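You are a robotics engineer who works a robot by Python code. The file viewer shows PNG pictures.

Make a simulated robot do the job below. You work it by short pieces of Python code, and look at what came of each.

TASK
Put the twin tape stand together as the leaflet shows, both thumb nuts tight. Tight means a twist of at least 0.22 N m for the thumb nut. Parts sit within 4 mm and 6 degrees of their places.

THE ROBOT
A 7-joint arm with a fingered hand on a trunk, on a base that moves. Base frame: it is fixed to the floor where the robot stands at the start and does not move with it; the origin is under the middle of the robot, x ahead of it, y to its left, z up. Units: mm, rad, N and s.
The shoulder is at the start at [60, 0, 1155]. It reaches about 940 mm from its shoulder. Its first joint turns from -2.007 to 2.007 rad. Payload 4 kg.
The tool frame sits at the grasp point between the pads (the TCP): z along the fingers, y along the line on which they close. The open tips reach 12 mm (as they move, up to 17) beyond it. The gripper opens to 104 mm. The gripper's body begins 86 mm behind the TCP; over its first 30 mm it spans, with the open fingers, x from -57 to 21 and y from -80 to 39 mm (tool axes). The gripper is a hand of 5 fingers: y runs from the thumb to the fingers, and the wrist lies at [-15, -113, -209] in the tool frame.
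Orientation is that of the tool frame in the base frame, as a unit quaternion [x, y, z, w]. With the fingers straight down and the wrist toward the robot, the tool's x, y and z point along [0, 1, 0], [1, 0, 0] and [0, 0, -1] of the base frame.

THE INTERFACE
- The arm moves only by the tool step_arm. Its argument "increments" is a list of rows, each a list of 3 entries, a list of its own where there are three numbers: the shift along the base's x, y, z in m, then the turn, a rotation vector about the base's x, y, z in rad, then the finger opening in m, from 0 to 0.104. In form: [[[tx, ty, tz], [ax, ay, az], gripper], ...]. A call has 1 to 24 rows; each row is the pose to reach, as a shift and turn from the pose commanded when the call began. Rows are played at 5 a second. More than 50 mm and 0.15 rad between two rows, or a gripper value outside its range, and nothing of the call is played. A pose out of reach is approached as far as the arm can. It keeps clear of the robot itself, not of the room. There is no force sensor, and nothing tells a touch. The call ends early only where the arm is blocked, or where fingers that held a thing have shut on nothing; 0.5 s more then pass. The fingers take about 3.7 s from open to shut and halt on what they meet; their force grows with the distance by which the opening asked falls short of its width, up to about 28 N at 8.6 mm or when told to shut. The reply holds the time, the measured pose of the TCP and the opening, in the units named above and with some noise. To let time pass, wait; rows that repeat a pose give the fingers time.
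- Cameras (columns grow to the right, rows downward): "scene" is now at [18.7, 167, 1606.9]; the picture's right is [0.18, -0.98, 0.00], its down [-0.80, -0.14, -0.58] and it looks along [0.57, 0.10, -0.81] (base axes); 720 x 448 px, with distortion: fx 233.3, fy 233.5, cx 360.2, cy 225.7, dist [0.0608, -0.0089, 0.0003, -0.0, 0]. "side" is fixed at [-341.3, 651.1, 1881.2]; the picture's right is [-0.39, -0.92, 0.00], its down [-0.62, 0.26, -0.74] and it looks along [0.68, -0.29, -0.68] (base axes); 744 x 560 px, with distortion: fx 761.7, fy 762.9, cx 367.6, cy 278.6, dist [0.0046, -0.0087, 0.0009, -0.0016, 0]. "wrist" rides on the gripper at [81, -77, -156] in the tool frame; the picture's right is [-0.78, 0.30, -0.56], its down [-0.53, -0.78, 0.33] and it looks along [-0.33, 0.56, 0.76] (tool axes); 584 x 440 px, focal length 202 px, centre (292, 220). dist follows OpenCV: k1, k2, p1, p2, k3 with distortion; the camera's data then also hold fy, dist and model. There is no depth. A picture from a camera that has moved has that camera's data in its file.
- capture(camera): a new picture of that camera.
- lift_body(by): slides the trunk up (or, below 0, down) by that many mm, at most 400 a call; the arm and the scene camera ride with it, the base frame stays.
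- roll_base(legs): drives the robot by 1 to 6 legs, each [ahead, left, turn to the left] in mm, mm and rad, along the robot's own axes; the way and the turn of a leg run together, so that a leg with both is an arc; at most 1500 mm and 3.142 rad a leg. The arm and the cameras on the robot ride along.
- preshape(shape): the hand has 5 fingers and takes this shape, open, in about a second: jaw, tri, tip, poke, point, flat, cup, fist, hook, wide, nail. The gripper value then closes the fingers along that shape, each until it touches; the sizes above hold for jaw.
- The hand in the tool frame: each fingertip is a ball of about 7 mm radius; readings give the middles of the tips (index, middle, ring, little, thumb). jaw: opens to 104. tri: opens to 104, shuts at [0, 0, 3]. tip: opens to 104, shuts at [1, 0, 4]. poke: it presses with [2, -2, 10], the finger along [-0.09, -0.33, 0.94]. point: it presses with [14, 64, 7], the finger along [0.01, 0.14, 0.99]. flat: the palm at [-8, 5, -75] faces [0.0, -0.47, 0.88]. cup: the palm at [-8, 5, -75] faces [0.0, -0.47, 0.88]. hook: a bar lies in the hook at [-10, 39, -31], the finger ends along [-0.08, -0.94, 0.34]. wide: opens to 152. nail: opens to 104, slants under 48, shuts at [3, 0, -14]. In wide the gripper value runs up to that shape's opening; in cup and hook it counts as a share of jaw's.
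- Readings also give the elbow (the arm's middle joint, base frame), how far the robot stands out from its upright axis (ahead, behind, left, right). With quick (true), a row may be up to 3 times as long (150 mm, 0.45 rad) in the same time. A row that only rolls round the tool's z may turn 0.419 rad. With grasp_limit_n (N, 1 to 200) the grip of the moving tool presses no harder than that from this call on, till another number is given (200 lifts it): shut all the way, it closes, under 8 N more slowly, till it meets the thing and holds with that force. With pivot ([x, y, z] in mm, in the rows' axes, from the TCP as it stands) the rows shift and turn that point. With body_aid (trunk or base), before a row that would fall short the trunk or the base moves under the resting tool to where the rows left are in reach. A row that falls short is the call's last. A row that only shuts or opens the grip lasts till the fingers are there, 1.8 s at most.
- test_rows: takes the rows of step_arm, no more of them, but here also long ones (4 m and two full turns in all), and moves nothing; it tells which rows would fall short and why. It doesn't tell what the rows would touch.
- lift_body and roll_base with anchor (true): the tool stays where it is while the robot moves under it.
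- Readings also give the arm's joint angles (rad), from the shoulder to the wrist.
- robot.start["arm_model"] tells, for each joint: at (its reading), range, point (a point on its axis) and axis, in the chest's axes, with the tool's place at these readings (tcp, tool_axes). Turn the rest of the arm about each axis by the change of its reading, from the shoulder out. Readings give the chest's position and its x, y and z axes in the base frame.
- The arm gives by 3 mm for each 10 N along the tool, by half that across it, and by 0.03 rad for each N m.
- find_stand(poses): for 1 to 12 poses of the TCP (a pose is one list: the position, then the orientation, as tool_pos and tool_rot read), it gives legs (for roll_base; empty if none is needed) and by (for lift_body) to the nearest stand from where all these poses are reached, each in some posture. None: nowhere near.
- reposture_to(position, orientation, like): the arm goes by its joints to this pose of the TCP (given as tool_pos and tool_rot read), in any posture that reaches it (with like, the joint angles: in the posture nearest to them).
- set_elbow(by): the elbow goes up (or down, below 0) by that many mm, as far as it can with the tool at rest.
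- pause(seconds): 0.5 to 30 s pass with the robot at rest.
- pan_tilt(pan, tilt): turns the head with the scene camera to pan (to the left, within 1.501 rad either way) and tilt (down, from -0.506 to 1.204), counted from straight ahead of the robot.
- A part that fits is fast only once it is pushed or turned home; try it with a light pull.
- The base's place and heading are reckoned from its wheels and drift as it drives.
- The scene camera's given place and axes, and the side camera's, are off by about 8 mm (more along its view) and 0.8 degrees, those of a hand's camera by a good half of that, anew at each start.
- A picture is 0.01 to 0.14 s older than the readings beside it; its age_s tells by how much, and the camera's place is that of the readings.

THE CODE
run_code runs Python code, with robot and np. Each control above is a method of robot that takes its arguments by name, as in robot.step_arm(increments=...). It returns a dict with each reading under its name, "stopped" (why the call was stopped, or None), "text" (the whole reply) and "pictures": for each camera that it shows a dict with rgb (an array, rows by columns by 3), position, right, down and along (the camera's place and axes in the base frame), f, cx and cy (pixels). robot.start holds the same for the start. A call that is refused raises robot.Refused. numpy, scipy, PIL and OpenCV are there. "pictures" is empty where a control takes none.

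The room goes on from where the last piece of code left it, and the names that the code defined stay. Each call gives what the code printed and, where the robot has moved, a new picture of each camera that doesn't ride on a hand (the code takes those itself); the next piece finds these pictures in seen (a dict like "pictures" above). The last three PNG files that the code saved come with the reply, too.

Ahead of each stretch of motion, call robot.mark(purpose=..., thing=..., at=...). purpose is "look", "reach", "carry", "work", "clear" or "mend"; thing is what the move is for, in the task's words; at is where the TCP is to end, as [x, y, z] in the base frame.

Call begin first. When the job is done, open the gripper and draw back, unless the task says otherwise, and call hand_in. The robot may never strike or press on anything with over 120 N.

Request:
begin()

```text
The code runs in /workdir/runs/start0.
t: 0.0
tool_pos: [418.7, -170.0, 1098.4]
tool_rot: [0.707, 0.707, 0.0, 0.0]
width: 103.9
shape: jaw
fingertips: [[6.2, 58.2, 3.1], [-11.0, 59.1, 3.8], [-27.8, 59.0, -0.1], [-43.5, 57.3, -18.4], [-0.1, -59.1, 1.6]]
joint angles: [0.161, 0.052, -0.497, 2.117, -2.356, -0.581, 1.906]
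elbow: [76.3, -1.9, 1503.8]
trunk travel left (down, up): [-735.0, 255.0]
robot x, y, heading: [0.7, -4.3, -0.004]
stands out: [495.0, 276.0, 276.0, 276.0]
chest position: [0.6, 0.9, 1155.4]
chest axes: [[1.0, 0.0, -0.0007], [0.0, 1.0, -0.0002], [0.0007, 0.0002, 1.0]]
head pan, tilt: [0.176, 0.949]
at 0 s; pictures: scene, side
```

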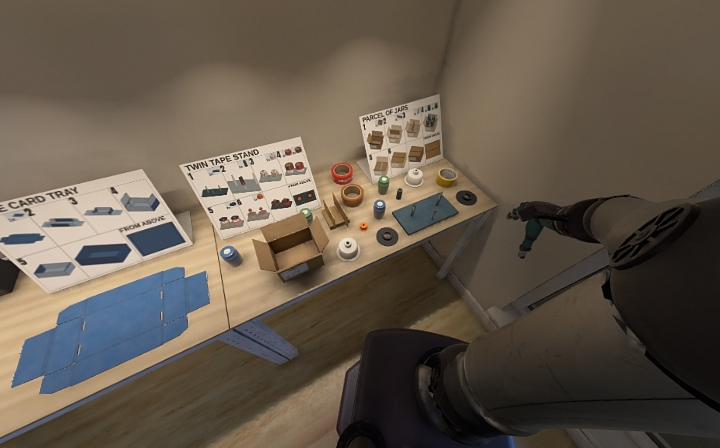

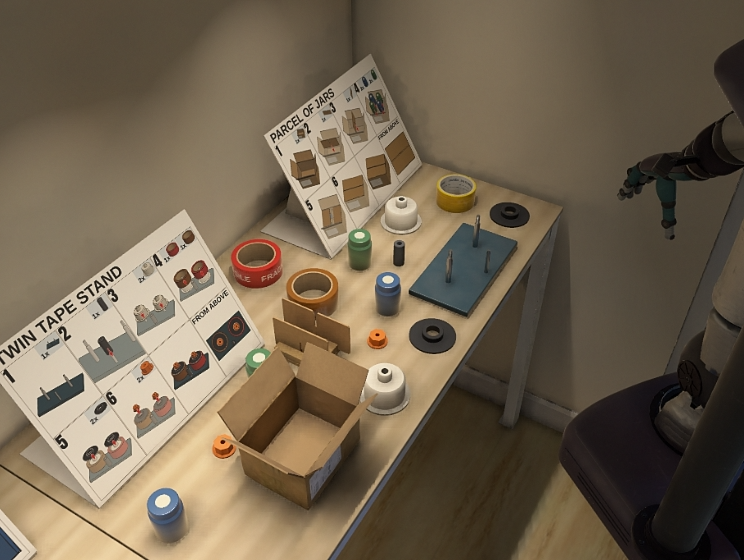

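```python
from PIL import Image
import cv2
print(robot.start.keys())
for k,v in robot.start.items():
    if k not in('pictures',): print(k, v)
P=robot.start['pictures']
for k,p in P.items():
    print(k,{a:b for a,b in p.items() if a!='rgb'})
def crop(p,box,s,name):
    im=Image.fromarray(p['rgb'] if isinstance(p,dict) else p).crop(box)
    im=im.resize((int(im.width*s),int(im.height*s)),Image.BICUBIC); im.save(name)
crop(P['side'],(0,200,280,510),4,'a.png')
crop(P['side'],(200,150,570,480),3.5,'b.png')
crop(P['scene'],(170,125,330,245),7,'c.png')
```

```text
dict_keys(['stopped', 'text', 't', 'tool_pos', 'tool_rot', 'width', 'shape', 'fingertips', 'joint angles', 'elbow', 'trunk travel left (down, up)', 'robot x, y, heading', 'stands out', 'chest position', 'chest axes', 'head pan, tilt', 'pictures', 'arm_model'])
stopped None
text t: 0.0
tool_pos: [418.7, -170.0, 1098.4]
tool_rot: [0.707, 0.707, 0.0, 0.0]
width: 103.9
shape: jaw
fingertips: [[6.2, 58.2, 3.1], [-11.0, 59.1, 3.8], [-27.8, 59.0, -0.1], [-43.5, 57.3, -18.4], [-0.1, -59.1, 1.6]]
joint angles: [0.161, 0.052, -0.497, 2.117, -2.356, -0.581, 1.906]
elbow: [76.3, -1.9, 1503.8]
trunk travel left (down, up): [-735.0, 255.0]
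robot x, y, heading: [0.7, -4.3, -0.004]
stands out: [495.0, 276.0, 276.0, 276.0]
chest position: [0.6, 0.9, 1155.4]
chest axes: [[1.0, 0.0, -0.0007], [0.0, 1.0, -0.0002], [0.0007, 0.0002, 1.0]]
head pan, tilt: [0.176, 0.949]
t 0.0
tool_pos [418.7, -170.0, 1098.4]
tool_rot [0.707, 0.707, 0.0, 0.0]
width 103.9
shape jaw
fingertips [[6.2, 58.2, 3.1], [-11.0, 59.1, 3.8], [-27.8, 59.0, -0.1], [-43.5, 57.3, -18.4], [-0.1, -59.1, 1.6]]
joint angles [0.161, 0.052, -0.497, 2.117, -2.356, -0.581, 1.906]
elbow [76.3, -1.9, 1503.8]
trunk travel left (down, up) [-735.0, 255.0]
robot x, y, heading [0.7, -4.3, -0.004]
stands out [495.0, 276.0, 276.0, 276.0]
chest position [0.6, 0.9, 1155.4]
chest axes [[1.0, 0.0, -0.0007], [0.0, 1.0, -0.0002], [0.0007, 0.0002, 1.0]]
head pan, tilt [0.176, 0.949]
arm_model {'at': [0.1604, 0.05306, -0.49742, 2.11761, -2.35602, -0.58032, 1.9066], 'range': [[-1.95477, 1.95477], [-0.31416, 2.70526], [-2.56563, 2.56563], [0.03491, 2.6529], [-2.86234, 2.86234], [-2.00713, 2.00713], [-3.00197, 3.00197]], 'point': [[59.3, -0.2, -99.8], [59.2, -0.3, 0.2], [64.7, -1.2, 105.0], [77.3, -3.3, 349.7], [149.9, -61.3, 287.1], [304.1, -184.5, 154.1], [346.3, -184.4, 98.2]], 'axis': [[0.0007, 0.0002, -1.0], [0.1598, 0.9872, 0.0003], [0.0517, -0.0087, 0.9986], [0.6108, 0.7914, -0.0247], [0.648, -0.5175, -0.5588], [-0.7536, -0.3295, -0.5687], [0.6023, 0.0002, -0.7983]], 'slides': [False, False, False, False, False, False, False], 'tcp': [417.7, -169.4, -55.1], 'tool_axes': [[0.0, 1.0, 0.0002], [1.0, 0.0, 0.0006], [0.0006, 0.0002, -1.0]]}
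scene {'position': array([  18.7,  167. , 1606.9]), 'right': array([ 1.762e-01, -9.844e-01,  1.000e-04]), 'down': array([-0.8003, -0.1433, -0.5822]), 'along': array([ 0.5731,  0.1025, -0.813 ]), 'f': 233.3, 'cx': 360.2, 'cy': 225.7, 'fy': 233.5, 'dist': array([ 0.0608, -0.0089,  0.0003, -0.    ,  0.    ]), 'model': 'radial', 'age_s': 0.037}
wrist {'position': array([ 341.6,  -89.1, 1254.4]), 'right': array([ 0.2982, -0.7751,  0.5571]), 'down': array([-0.7766, -0.5363, -0.3304]), 'along': array([ 0.555 , -0.3341, -0.7618]), 'f': 201.5, 'cx': 292.0, 'cy': 220.0, 'age_s': 0.039}
side {'position': array([-341.3,  651.1, 1881.2]), 'right': array([-0.3884, -0.9215,  0.    ]), 'down': array([-0.6231,  0.2626, -0.7367]), 'along': array([ 0.6789, -0.2862, -0.6762]), 'f': 761.7, 'cx': 367.6, 'cy': 278.6, 'fy': 762.9, 'dist': array([ 0.0046, -0.0087,  0.0009, -0.0016,  0.    ]), 'model': 'radial', 'age_s': 0.017}
at 0 s; pictures: a.png, b.png, c.png
```

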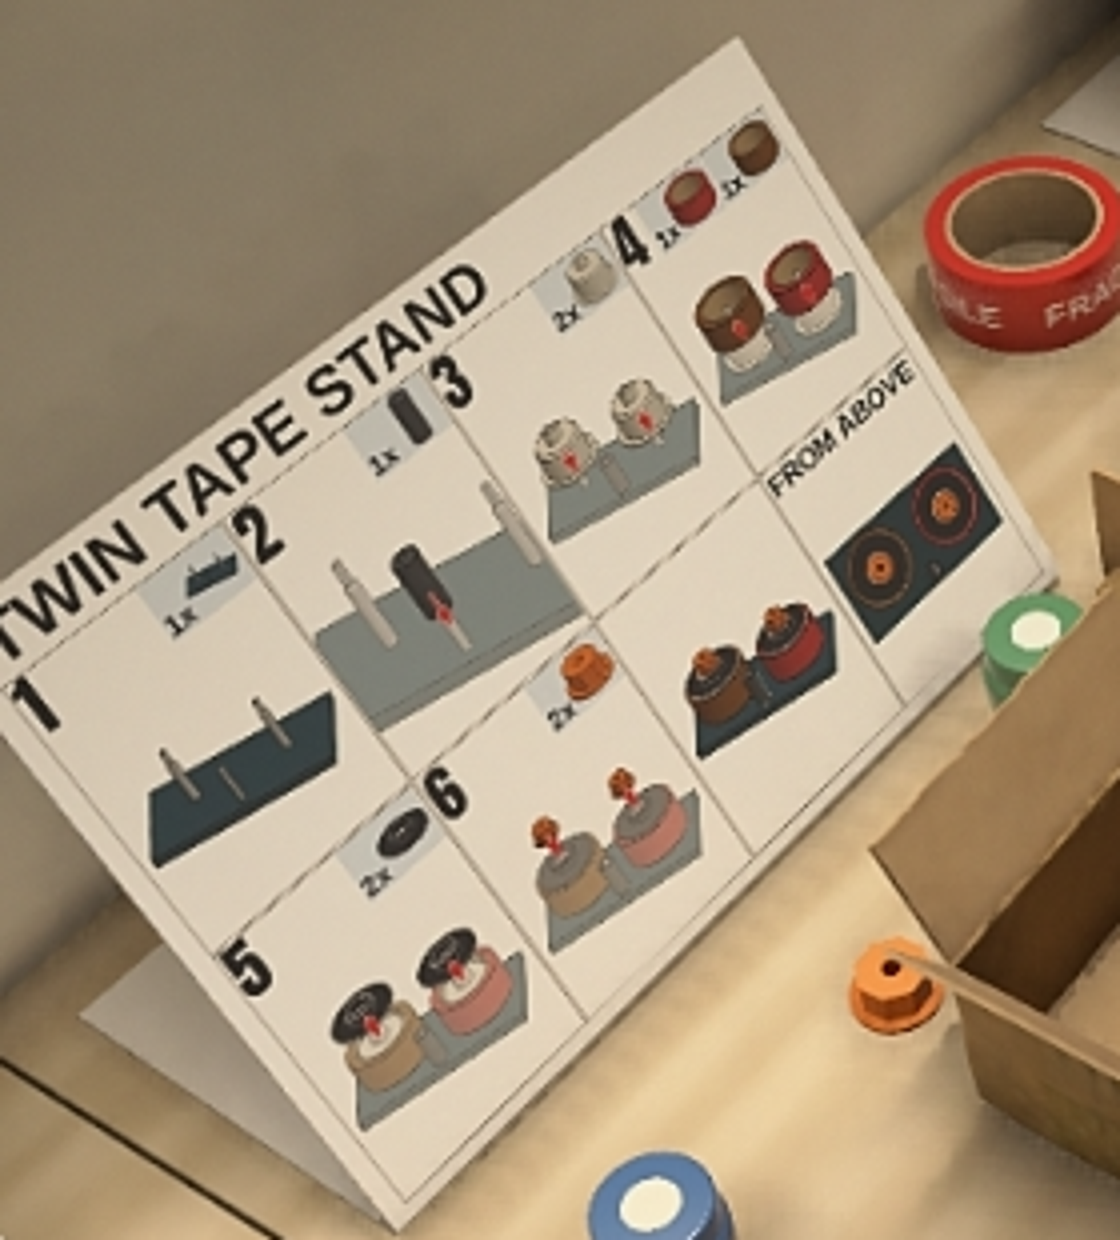

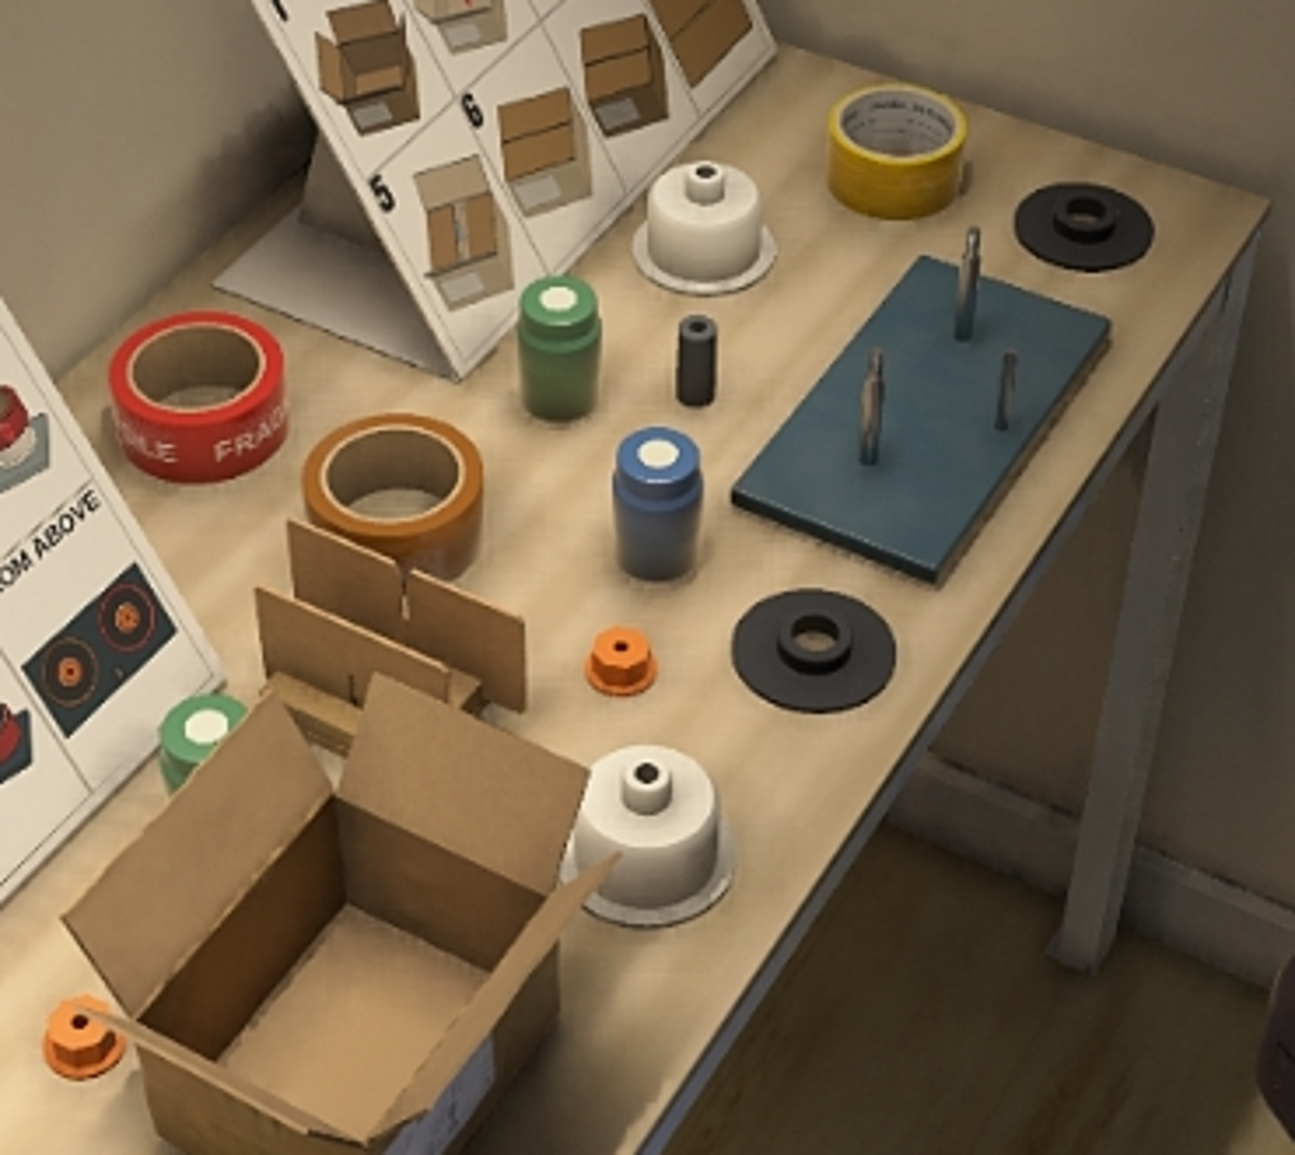

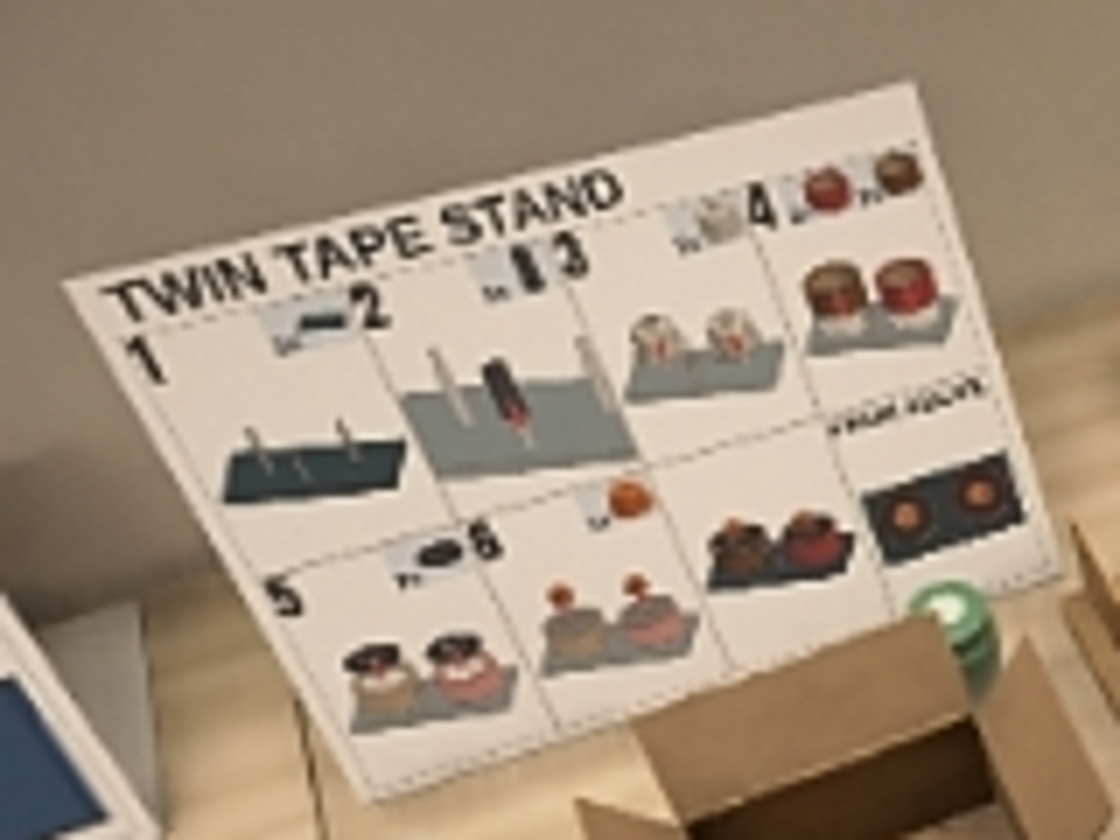

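```python
from scipy.spatial.transform import Rotation as R
def cap(cam):
    r=robot.capture(camera=cam); return r['pictures'][cam]
def avg(cam,n=8):
    ps=[cap(cam) for _ in range(n)]
    p=dict(ps[-1]); p['rgb']=np.clip(np.mean([q['rgb'].astype(float) for q in ps],0)+.5,0,255).astype(np.uint8)
    for k in('position','right','down','along'): p[k]=np.mean([q[k] for q in ps],0)
    return p
def KD(p):
    K=np.array([[p['f'],0,p['cx']],[0,p.get('fy',p['f']),p['cy']],[0,0,1.]]); D=np.array(p.get('dist',np.zeros(5)),float); return K,D
def Rc(p): return np.array([p['right'],p['down'],p['along']],float)
def ray(p,uv):
    K,D=KD(p); n=cv2.undistortPoints(np.array([[uv]],float),K,D)[0,0]
    d=Rc(p).T@np.array([n[0],n[1],1]); return np.array(p['position'],float),d/np.linalg.norm(d)
def proj(p,X):
    K,D=KD(p); X=np.atleast_2d(np.array(X,float)); c=(X-p['position'])@Rc(p).T
    return cv2.projectPoints(c.reshape(-1,1,3),np.zeros(3),np.zeros(3),K,D)[0].reshape(-1,2)
def onz(p,uv,z):
    o,d=ray(p,uv); return o+d*(z-o[2])/d[2]
def tri(*obs):
    A=np.zeros((3,3));b=np.zeros(3);rs=[]
    for p,uv in obs:
        o,d=ray(p,uv);M=np.eye(3)-np.outer(d,d);A+=M;b+=M@o;rs.append((o,M))
    X=np.linalg.solve(A,b); return X,[round(float(np.linalg.norm(M@(X-o))),1) for o,M in rs]
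np.set_printoptions(precision=2,suppress=True,linewidth=150)
S0=avg('side',12);C0=avg('scene',12);W0=avg('wrist',6)
r=robot.capture(camera='side');print(r['text'])
src=np.float32([[-17,356],[185,209],[264,345],[99,508]]);dst=np.float32([[0,0],[1400,0],[1400,990],[0,990]])
Image.fromarray(cv2.warpPerspective(S0['rgb'],cv2.getPerspectiveTransform(src,dst),(1400,990),flags=cv2.INTER_LANCZOS4)).save('a.png')
crop(C0,(300,140,510,280),6,'b.png')
crop(W0,(0,0,584,440),2,'c.png')
```

```text
taken
at 0 s; pictures: a.png, b.png, c.png
```

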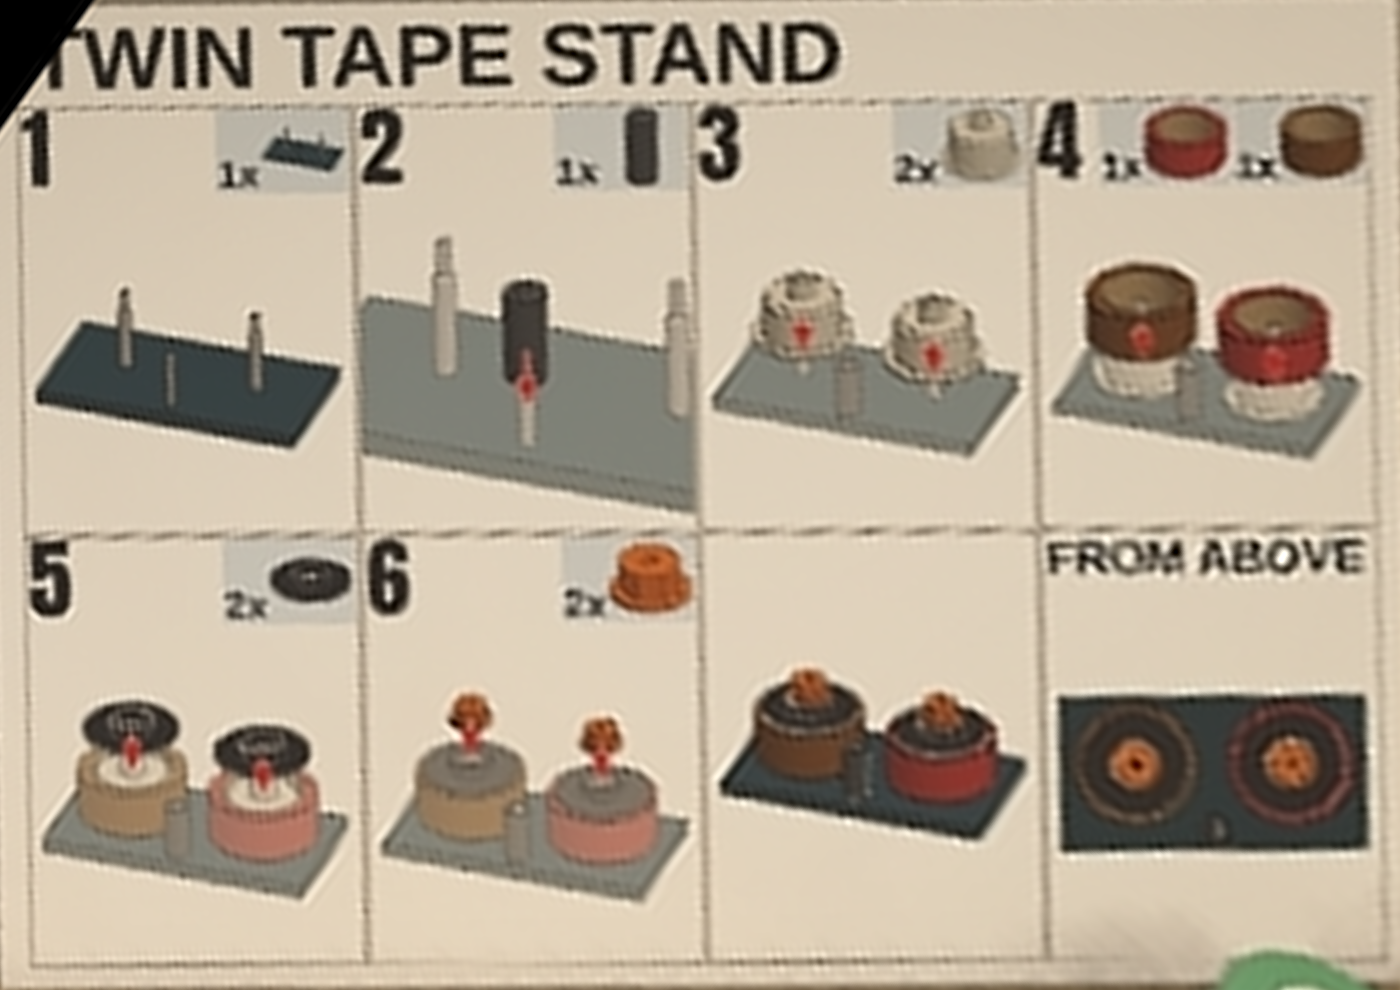

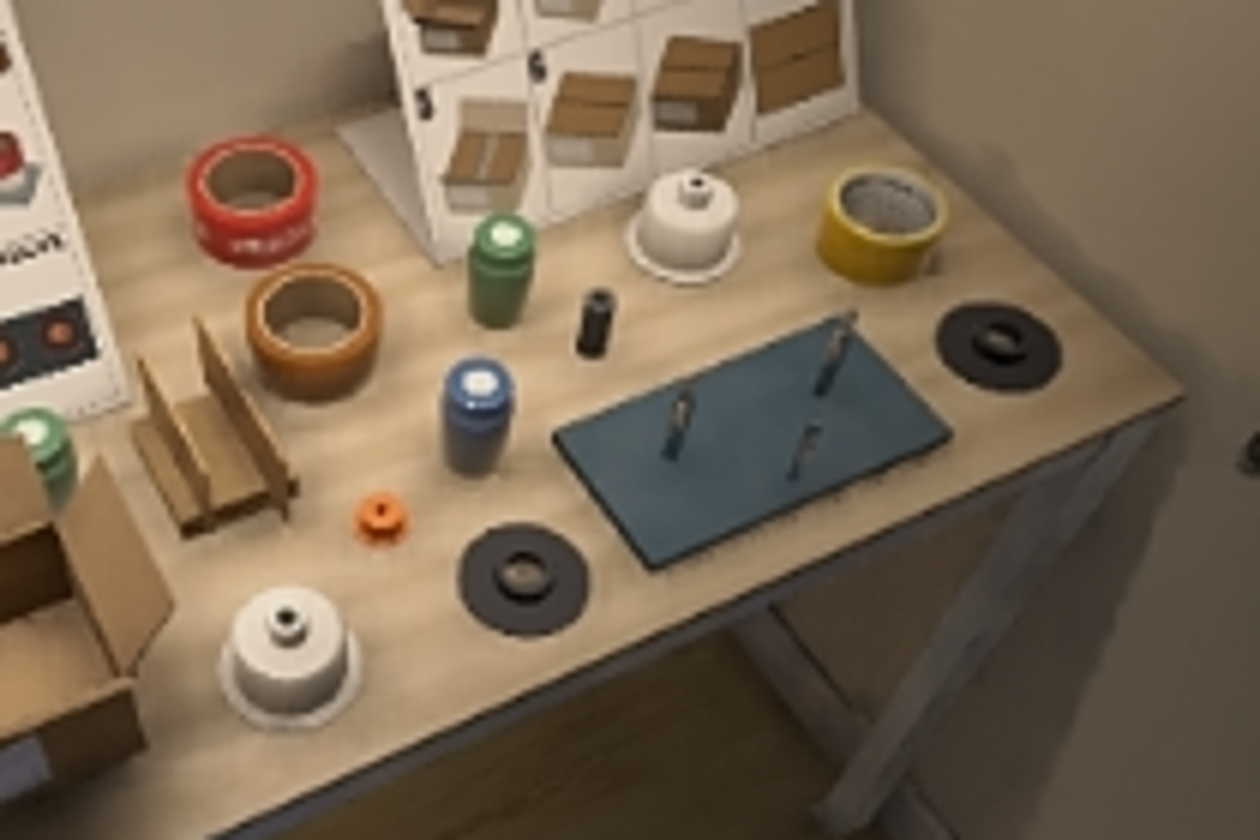

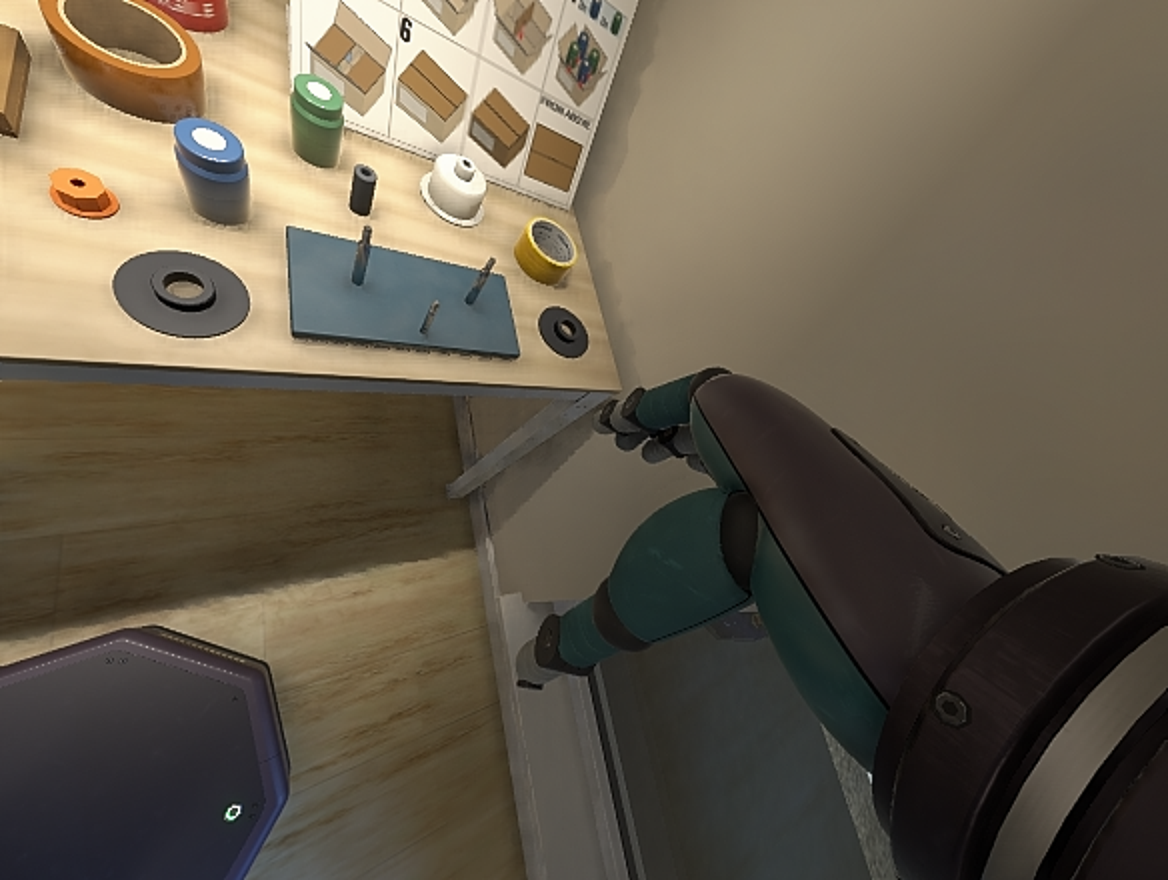

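```python
def cv(pts,x0,y0,s): return {k:(x0+v[0]/s-.5,y0+v[1]/s-.5) for k,v in pts.items()}
fs=cv(dict(A=(733,493),B=(935,570),C=(1110,320),D=(922,256),sLt=(877,350),sLb=(869,460),sRt=(973,230),sRb=(964,335),pt=(1010,355),pb=(1001,427),h1=(647,773),h2=(705,172),ro=(698,326),n1=(620,647),n2=(79,1022),d1=(815,632),d2=(1085,211),jb=(657,454),jg=(558,298),tc=(1270,204),red=(197,367),brown=(393,473),yel=(897,121),lf=(459,379),lf2=(777,52)),200,150,3.5)
fc=cv(dict(A=(553,436),B=(650,566),C=(951,431),D=(845,314),sLt=(690,385),sLb=(671,456),sRt=(853,314),sRb=(820,391),pt=(815,429),pb=(793,476),h1=(287,617),h2=(696,183),ro=(599,299),n1=(381,510),d1=(525,572),d2=(1000,339),jb=(480,384),jg=(505,234),tc=(1185,394),red=(253,177),brown=(314,308),yel=(888,200),lf=(440,266),lf2=(860,110)),300,140,6)
fw=cv(dict(A=(287,226),B=(292,333),C=(519,354),D=(504,275),sLt=(368,228),sLb=(358,281),sRt=(492,259),sRb=(471,301),pt=(436,302),pb=(425,332),h2=(467,163),ro=(365,172),n1=(78,183),d1=(183,285),d2=(567,328),jb=(209,139),jg=(319,91),tc=(621,390),yel=(552,241),lf2=(570,208)),0,0,2)
for k in fs:
    ob=[(p,f[k]) for p,f in((S0,fs),(C0,fc),(W0,fw)) if k in f]
    if len(ob)>1: print(k,*tri(*ob))
```

```text
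A [664.96 140.53 820.19] [5.4, 5.1, 2.6]
B [562.3   63.89 820.27] [5.2, 7.5, 2.6]
C [ 707.53 -135.84  829.29] [6.3, 8.0, 2.9]
D [813.   -62.89 826.43] [6.0, 5.8, 1.8]
sLt [656.63  57.44 904.73] [4.0, 5.6, 2.9]
sLb [657.57  56.48 822.92] [6.0, 6.1, 2.2]
sRt [732.75 -46.24 907.33] [4.8, 5.9, 2.2]
sRb [734.51 -48.05 825.17] [6.7, 7.9, 3.4]
pt [650.68 -27.55 880.96] [5.5, 5.2, 2.6]
pb [654.05 -29.25 821.81] [6.5, 7.8, 2.5]
h1 [446.22 290.5  876.88] [4.6, 4.6]
h2 [887.9   57.4  873.75] [5.1, 6.9, 3.3]
ro [761.68 120.09 863.91] [5.1, 6.8, 2.7]
n1 [573.93 250.92 824.35] [4.9, 5.5, 1.5]
d1 [543.74 147.51 821.85] [4.4, 5.0, 1.6]
d2 [ 803.73 -175.99  831.68] [4.4, 7.6, 3.9]
jb [648.95 196.21 883.26] [4.3, 4.7, 1.6]
jg [794.87 195.79 884.52] [4.6, 6.0, 2.3]
tc [ 775.91 -300.5   824.06] [6.3, 7.0, 3.6]
red [840.98 402.63 866.24] [4.8, 4.8]
brown [711.86 328.03 865.79] [5.2, 5.2]
yel [903.94 -88.97 861.4 ] [4.8, 7.9, 3.3]
lf [816.8  249.33 822.75] [3.4, 3.4]
lf2 [1063.32  -81.91  821.85] [6.5, 6.9, 4.3]
at 0 s; pictures: none, as the robot has not moved
```

```python
th=np.radians(36.2); U=np.array([np.cos(th),np.sin(th),0]); V=np.array([-np.sin(th),np.cos(th),0]); Z=np.array([0,0,1.])
def T(u,v,z): return U*u+V*v+Z*z
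def uvz(X): X=np.array(X); return np.array([X@U,X@V,X[2]])
def topview(p,z,u0,u1,v0,v1,s,name,grid=50):
    us=np.arange(u1,u0,-1/s);vs=np.arange(v1,v0,-1/s);VV,UU=np.meshgrid(vs,us)
    X=UU.reshape(-1,1)*U+VV.reshape(-1,1)*V+Z*z
    m=proj(p,X).reshape(len(us),len(vs),2).astype(np.float32)
    m[(((X-p['position'])@p['along'])<=0).reshape(m.shape[:2])]=-10
    im=cv2.remap(p['rgb'],m[...,0],m[...,1],cv2.INTER_CUBIC)
    o=im.copy()
    for u in np.arange(np.ceil(u0/grid)*grid,u1,grid):
        y=int((u1-u)*s);cv2.line(o,(0,y),(im.shape[1],y),(0,255,255),1);cv2.putText(im,str(int(u)),(2,y-2),0,.45,(255,255,0),1)
    for v in np.arange(np.ceil(v0/grid)*grid,v1,grid):
        x=int((v1-v)*s);cv2.line(o,(x,0),(x,im.shape[0]),(0,255,255),1);cv2.putText(im,str(int(v)),(x+2,14),0,.45,(255,255,0),1)
    Image.fromarray(cv2.addWeighted(im,.75,o,.25,0)).save(name)
topview(S0,810,400,1100,-750,400,1.25,'a.png')
crop(S0,(190,290,420,520),5,'b.png');crop(C0,(210,180,370,295),8,'c.png')
print(uvz(onz(S0,fs['n2'],830)))
AM=robot.start['arm_model']
def fk(q):
    Rm=np.eye(3);t=np.zeros(3);pts=[];axs=[]
    for i in range(7):
        p=np.array(AM['point'][i]);a=np.array(AM['axis'][i]);a=a/np.linalg.norm(a)
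        pts.append(Rm@p+t);axs.append(Rm@a)
        Ri=R.from_rotvec(a*(q[i]-AM['at'][i])).as_matrix()
        t=Rm@(p-Ri@p)+t;Rm=Rm@Ri
    return Rm@np.array(AM['tcp'])+t,Rm@np.array(AM['tool_axes']).T,np.array(pts),np.array(axs)
print(fk(np.zeros(7)))
import time
```

```text
[699.83 209.44 830.  ]
(array([ 93.92,  14.46, 935.67]), array([[ 0. , -0.8,  0.6],
       [ 1. , -0. , -0. ],
       [ 0. ,  0.6,  0.8]]), array([[ 59.3 ,  -0.2 , -99.8 ],
       [ 59.21,  -0.3 ,   0.2 ],
       [ 59.22,  -0.3 , 105.15],
       [ 58.98,  -0.37, 350.18],
       [ 58.91,  -0.41, 462.22],
       [ 58.8 ,  -0.42, 700.23],
       [ 58.68,  -0.48, 770.27]]), array([[ 0.,  0., -1.],
       [ 0.,  1.,  0.],
       [-0., -0.,  1.],
       [ 0.,  1.,  0.],
       [-0., -0.,  1.],
       [ 0.,  1.,  0.],
       [-0., -0.,  1.]]))
at 0 s; pictures: a.png, b.png, c.png
```

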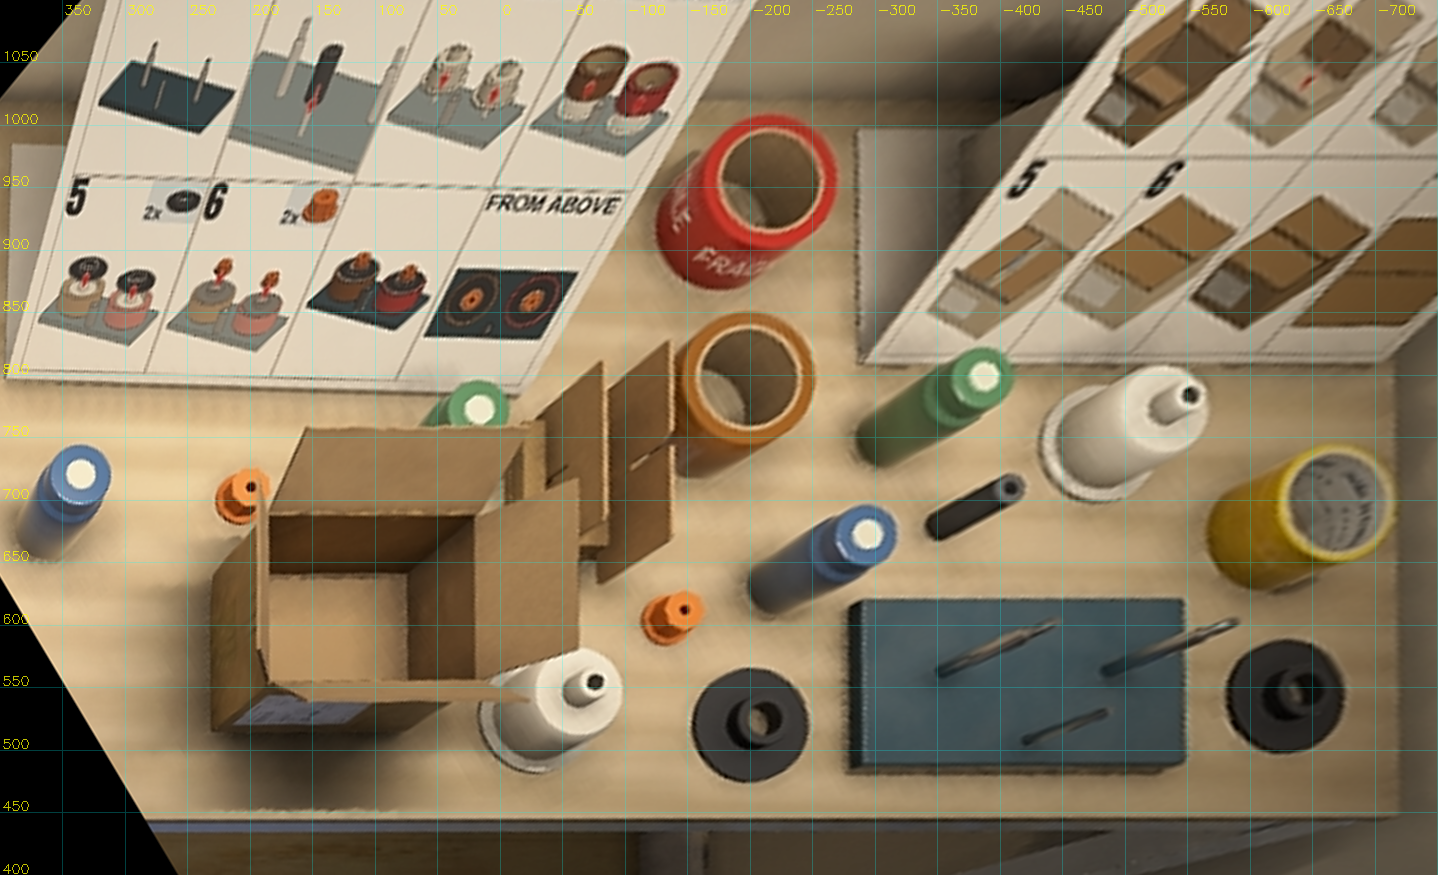

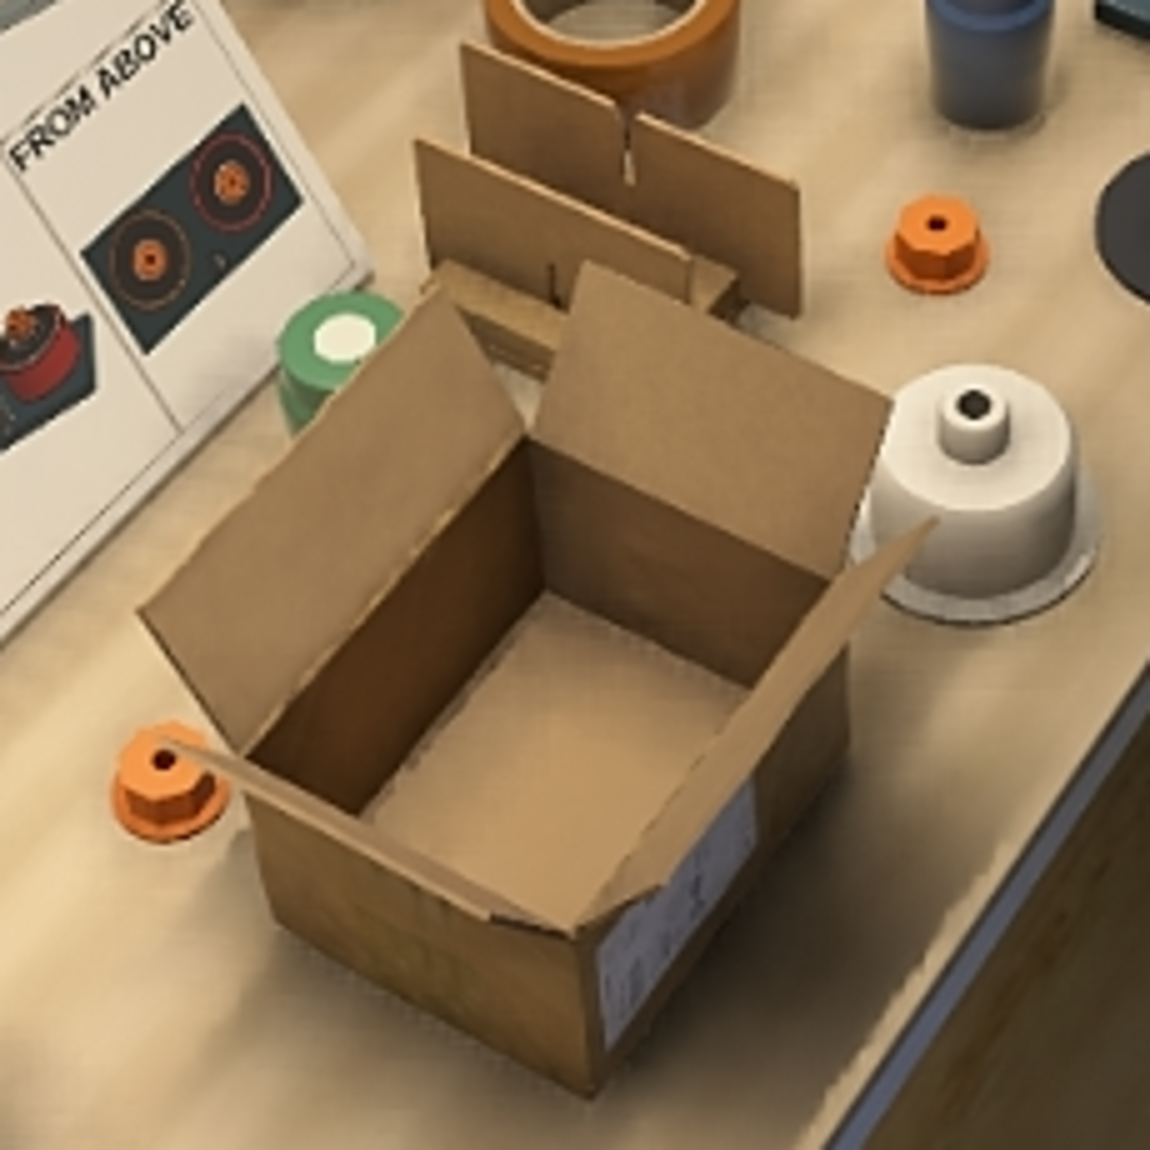

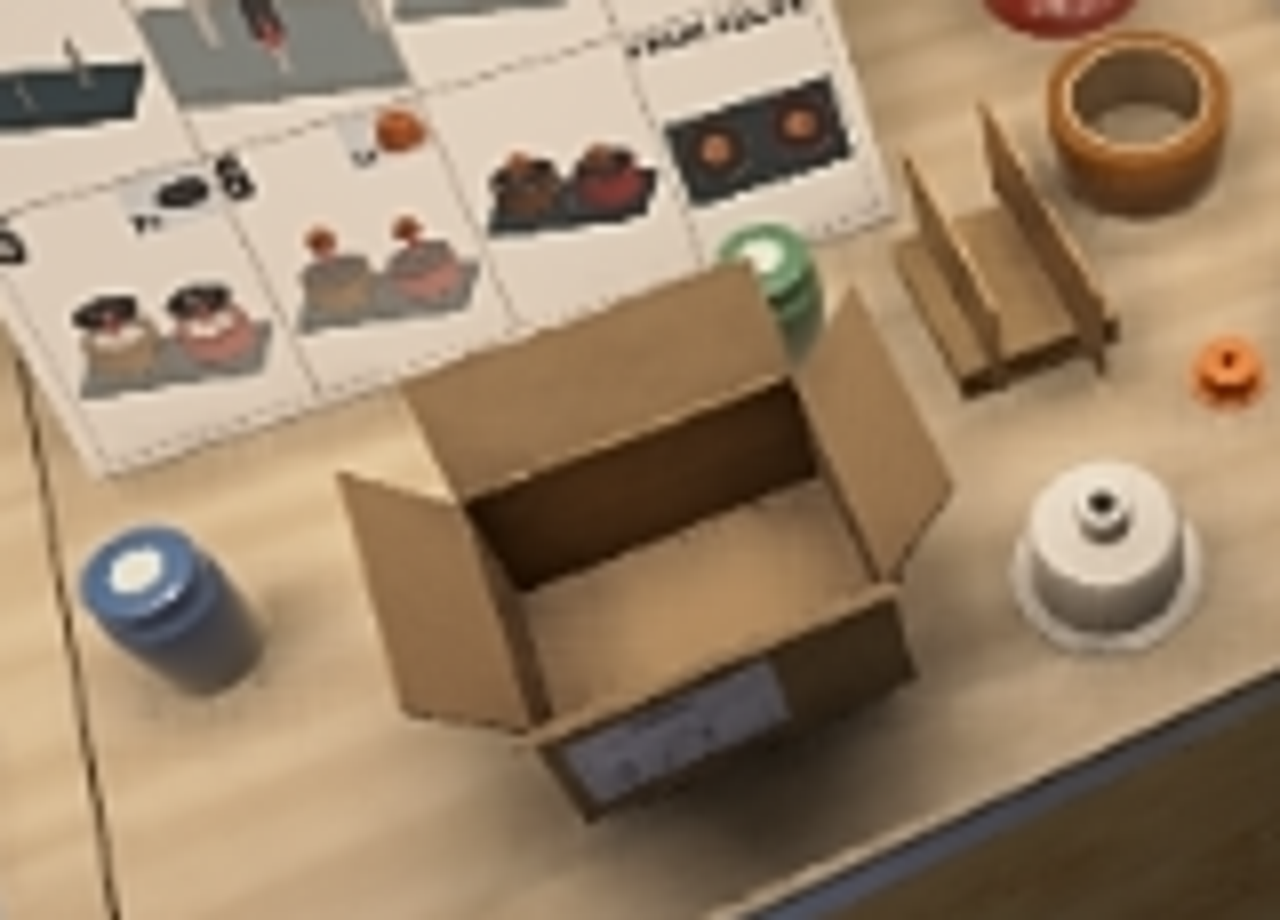

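```python
fs.update(cv(dict(bfL=(138,609),bfR=(438,285),tBL=(245,758),tBR=(529,435),rfB=(585,262),rfF=(892,402),tFR=(835,577),tFL=(583,932),bFL=(591,1099),bFR=(849,768),lfB=(158,738),lfF=(491,918),ffR=(938,516),ffL=(661,888),jg2=(345,341),dv1=(463,43),dv2=(416,140),tl2=(374,274)),190,290,5))
fc.update(cv(dict(bfL=(404,386),bfR=(749,260),tBL=(466,501),tBR=(791,376),rfB=(853,287),rfF=(952,486),tFR=(886,585),tFL=(534,740),bFL=(589,824),bFR=(917,675),lfB=(339,471),lfF=(406,713),dv1=(982,103),dv2=(905,155),tl2=(896,216)),210,180,8))
fs['tlTR']=(738/4-.5,200+37/4-.5); fc['tlTR']=(170+912/7-.5,125+81/7-.5)
fs['tlBL']=(398/4-.5,200+1231/4-.5); fc['tlBL']=(170+370/7-.5,125+803/7-.5)
fs['jb2']=(651/4-.5,200+1203/4-.5); fc['jb2']=(210+135/8-.5,180+572/8-.5)
fs['plTL']=(264,134);fc['plTL']=(358.5,114);fs['plTR']=(371,53.5);fc['plTR']=(440,94)
from scipy.optimize import least_squares
def corr(p,x):
    q=dict(p);Rm=R.from_rotvec(x[3:6]).as_matrix()@Rc(p)
    q['position']=p['position']+Rc(p).T@x[:3];q['right'],q['down'],q['along']=Rm;return q
keys=[k for k in fs if k in fc]
X0=np.array([tri(*[(p,f[k]) for p,f in((S0,fs),(C0,fc),(W0,fw)) if k in f])[0] for k in keys])
def res(x):
    X=dict(zip(keys,x[18:].reshape(-1,3)));r=[]
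    for i,(p,f,sg,sp) in enumerate(((S0,fs,.4,1),(C0,fc,.3,1),(W0,fw,.6,.55))):
        c=x[6*i:6*i+6];q=corr(p,c);ks=[k for k in keys if k in f]
        r+=list(((proj(q,[X[k] for k in ks])-[f[k] for k in ks])/sg).ravel());r+=list(c/np.array([5,5,9,.009,.009,.009])/sp)
    for a,b in('AB','BC','CD',('sLt','sRt'),('h1','h2'),('d1','d2'),('jb','jg'),('jb','jb2'),('tc','bFL')): r.append((X[a][2]-X[b][2])/.5)
    return np.array(r)
s=least_squares(res,np.r_[np.zeros(18),X0.ravel()],loss='soft_l1',x_scale='jac')
print(s.cost,s.x[:18].reshape(3,6)*[1,1,1,57.3,57.3,57.3])
XB=dict(zip(keys,s.x[18:].reshape(-1,3)))
for k in keys: print(k,uvz(XB[k]))
S0c=corr(S0,s.x[:6]);print('n2',uvz(onz(S0c,fs['n2'],XB['n1'][2])))
cal0=s.x[:18].reshape(3,6)
```

```text
44.21585760986051 [[ 1.53  2.74  0.95 -0.2   0.28 -0.04]
 [-0.03 -0.64 -4.33  0.26 -0.23 -0.06]
 [ 0.1  -0.7   0.39  0.14  0.05 -0.07]]
A [ 622.28 -281.28  816.95]
B [ 493.74 -282.81  817.06]
C [ 496.62 -538.8   817.12]
D [ 625.56 -538.79  817.11]
sLt [ 567.79 -345.31  900.94]
sLb [ 566.97 -345.88  818.08]
sRt [ 568.81 -476.29  900.92]
sRb [ 568.13 -478.1   818.52]
pt [ 512.22 -411.08  875.11]
pb [ 513.27 -413.95  816.32]
h1 [536.98 -33.55 866.87]
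h2 [ 757.   -484.7   866.91]
ro [ 689.83 -356.88  859.2 ]
n1 [ 613.85 -137.66  821.3 ]
d1 [ 528.16 -203.67  819.22]
d2 [ 552.23 -630.11  819.24]
jb [ 642.82 -226.82  880.03]
jg [ 761.93 -314.95  880.02]
tc [ 457.76 -725.69  802.38]
red [ 933.35 -183.06  848.64]
brown [ 780.96 -165.8   849.09]
yel [ 685.04 -616.93  852.16]
lf [ 823.68 -297.08  802.38]
lf2 [ 821.93 -709.43  808.02]
bfL [682.07 226.87 943.65]
bfR [681.08  73.13 946.24]
tBL [650.45 225.28 888.89]
tBR [648.24  74.45 892.43]
rfB [648.05  36.16 941.86]
rfF [528.54  35.75 941.93]
tFR [527.55  72.83 892.32]
tFL [520.99 226.32 895.55]
bFL [523.49 227.67 802.41]
bFR [524.24  72.5  790.99]
lfB [647.   260.67 943.69]
lfF [526.3  260.04 942.85]
dv1 [785.73 -76.94 881.74]
dv2 [771.49 -27.6  879.93]
tl2 [795.11 -20.64 801.99]
tlTR [ 944.01  -26.   1064.42]
tlBL [808.71 393.36 801.73]
jb2 [685.82 361.65 880.06]
plTL [ 965.16 -289.25 1071.57]
plTR [ 972.07 -714.88 1061.22]
n2 [710.29 205.73 821.3 ]
at 0 s; pictures: none, as the robot has not moved
```

```python
ps=[cap('wrist') for _ in range(4)]
for p in ps: print(p['position'],p['along']*1000)
robot.mark(purpose='reach',thing='roller of the twin tape stand',at=[619,-170,1098])
r=robot.roll_base(legs=[[200,0,0]]);print(r['text'])
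W1=avg('wrist',8);C1=avg('scene',10);S1=avg('side',10)
crop(W1,(0,0,584,440),2.4,'a.png')
```

```text
[ 341.6  -89.1 1254.4] [ 555.  -334.1 -761.8]
[ 341.6  -89.1 1254.4] [ 555.  -334.1 -761.8]
[ 341.6  -89.1 1254.4] [ 555.  -334.1 -761.8]
[ 341.6  -89.1 1254.4] [ 555.  -334.1 -761.8]
t: 2.1
tool_pos: [624.0, -169.1, 1099.3]
tool_rot: [0.708, 0.707, -0.001, 0.0]
width: 103.9
shape: jaw
fingertips: [[6.2, 58.2, 3.1], [-11.0, 59.1, 3.8], [-27.8, 59.0, -0.1], [-43.5, 57.3, -18.4], [-0.1, -59.1, 1.6]]
joint angles: [0.161, 0.054, -0.497, 2.119, -2.358, -0.579, 1.908]
elbow: [282.7, -2.0, 1503.5]
trunk travel left (down, up): [-735.0, 255.0]
robot x, y, heading: [202.6, 3.7, -0.007]
stands out: [495.0, 276.0, 276.0, 276.0]
chest position: [203.4, 1.3, 1155.1]
chest axes: [[1.0, -0.0018, -0.0007], [0.0018, 1.0, -0.0002], [0.0007, 0.0002, 1.0]]
head pan, tilt: [0.176, 0.949]
at 2 s; pictures: scene, side, a.png
```

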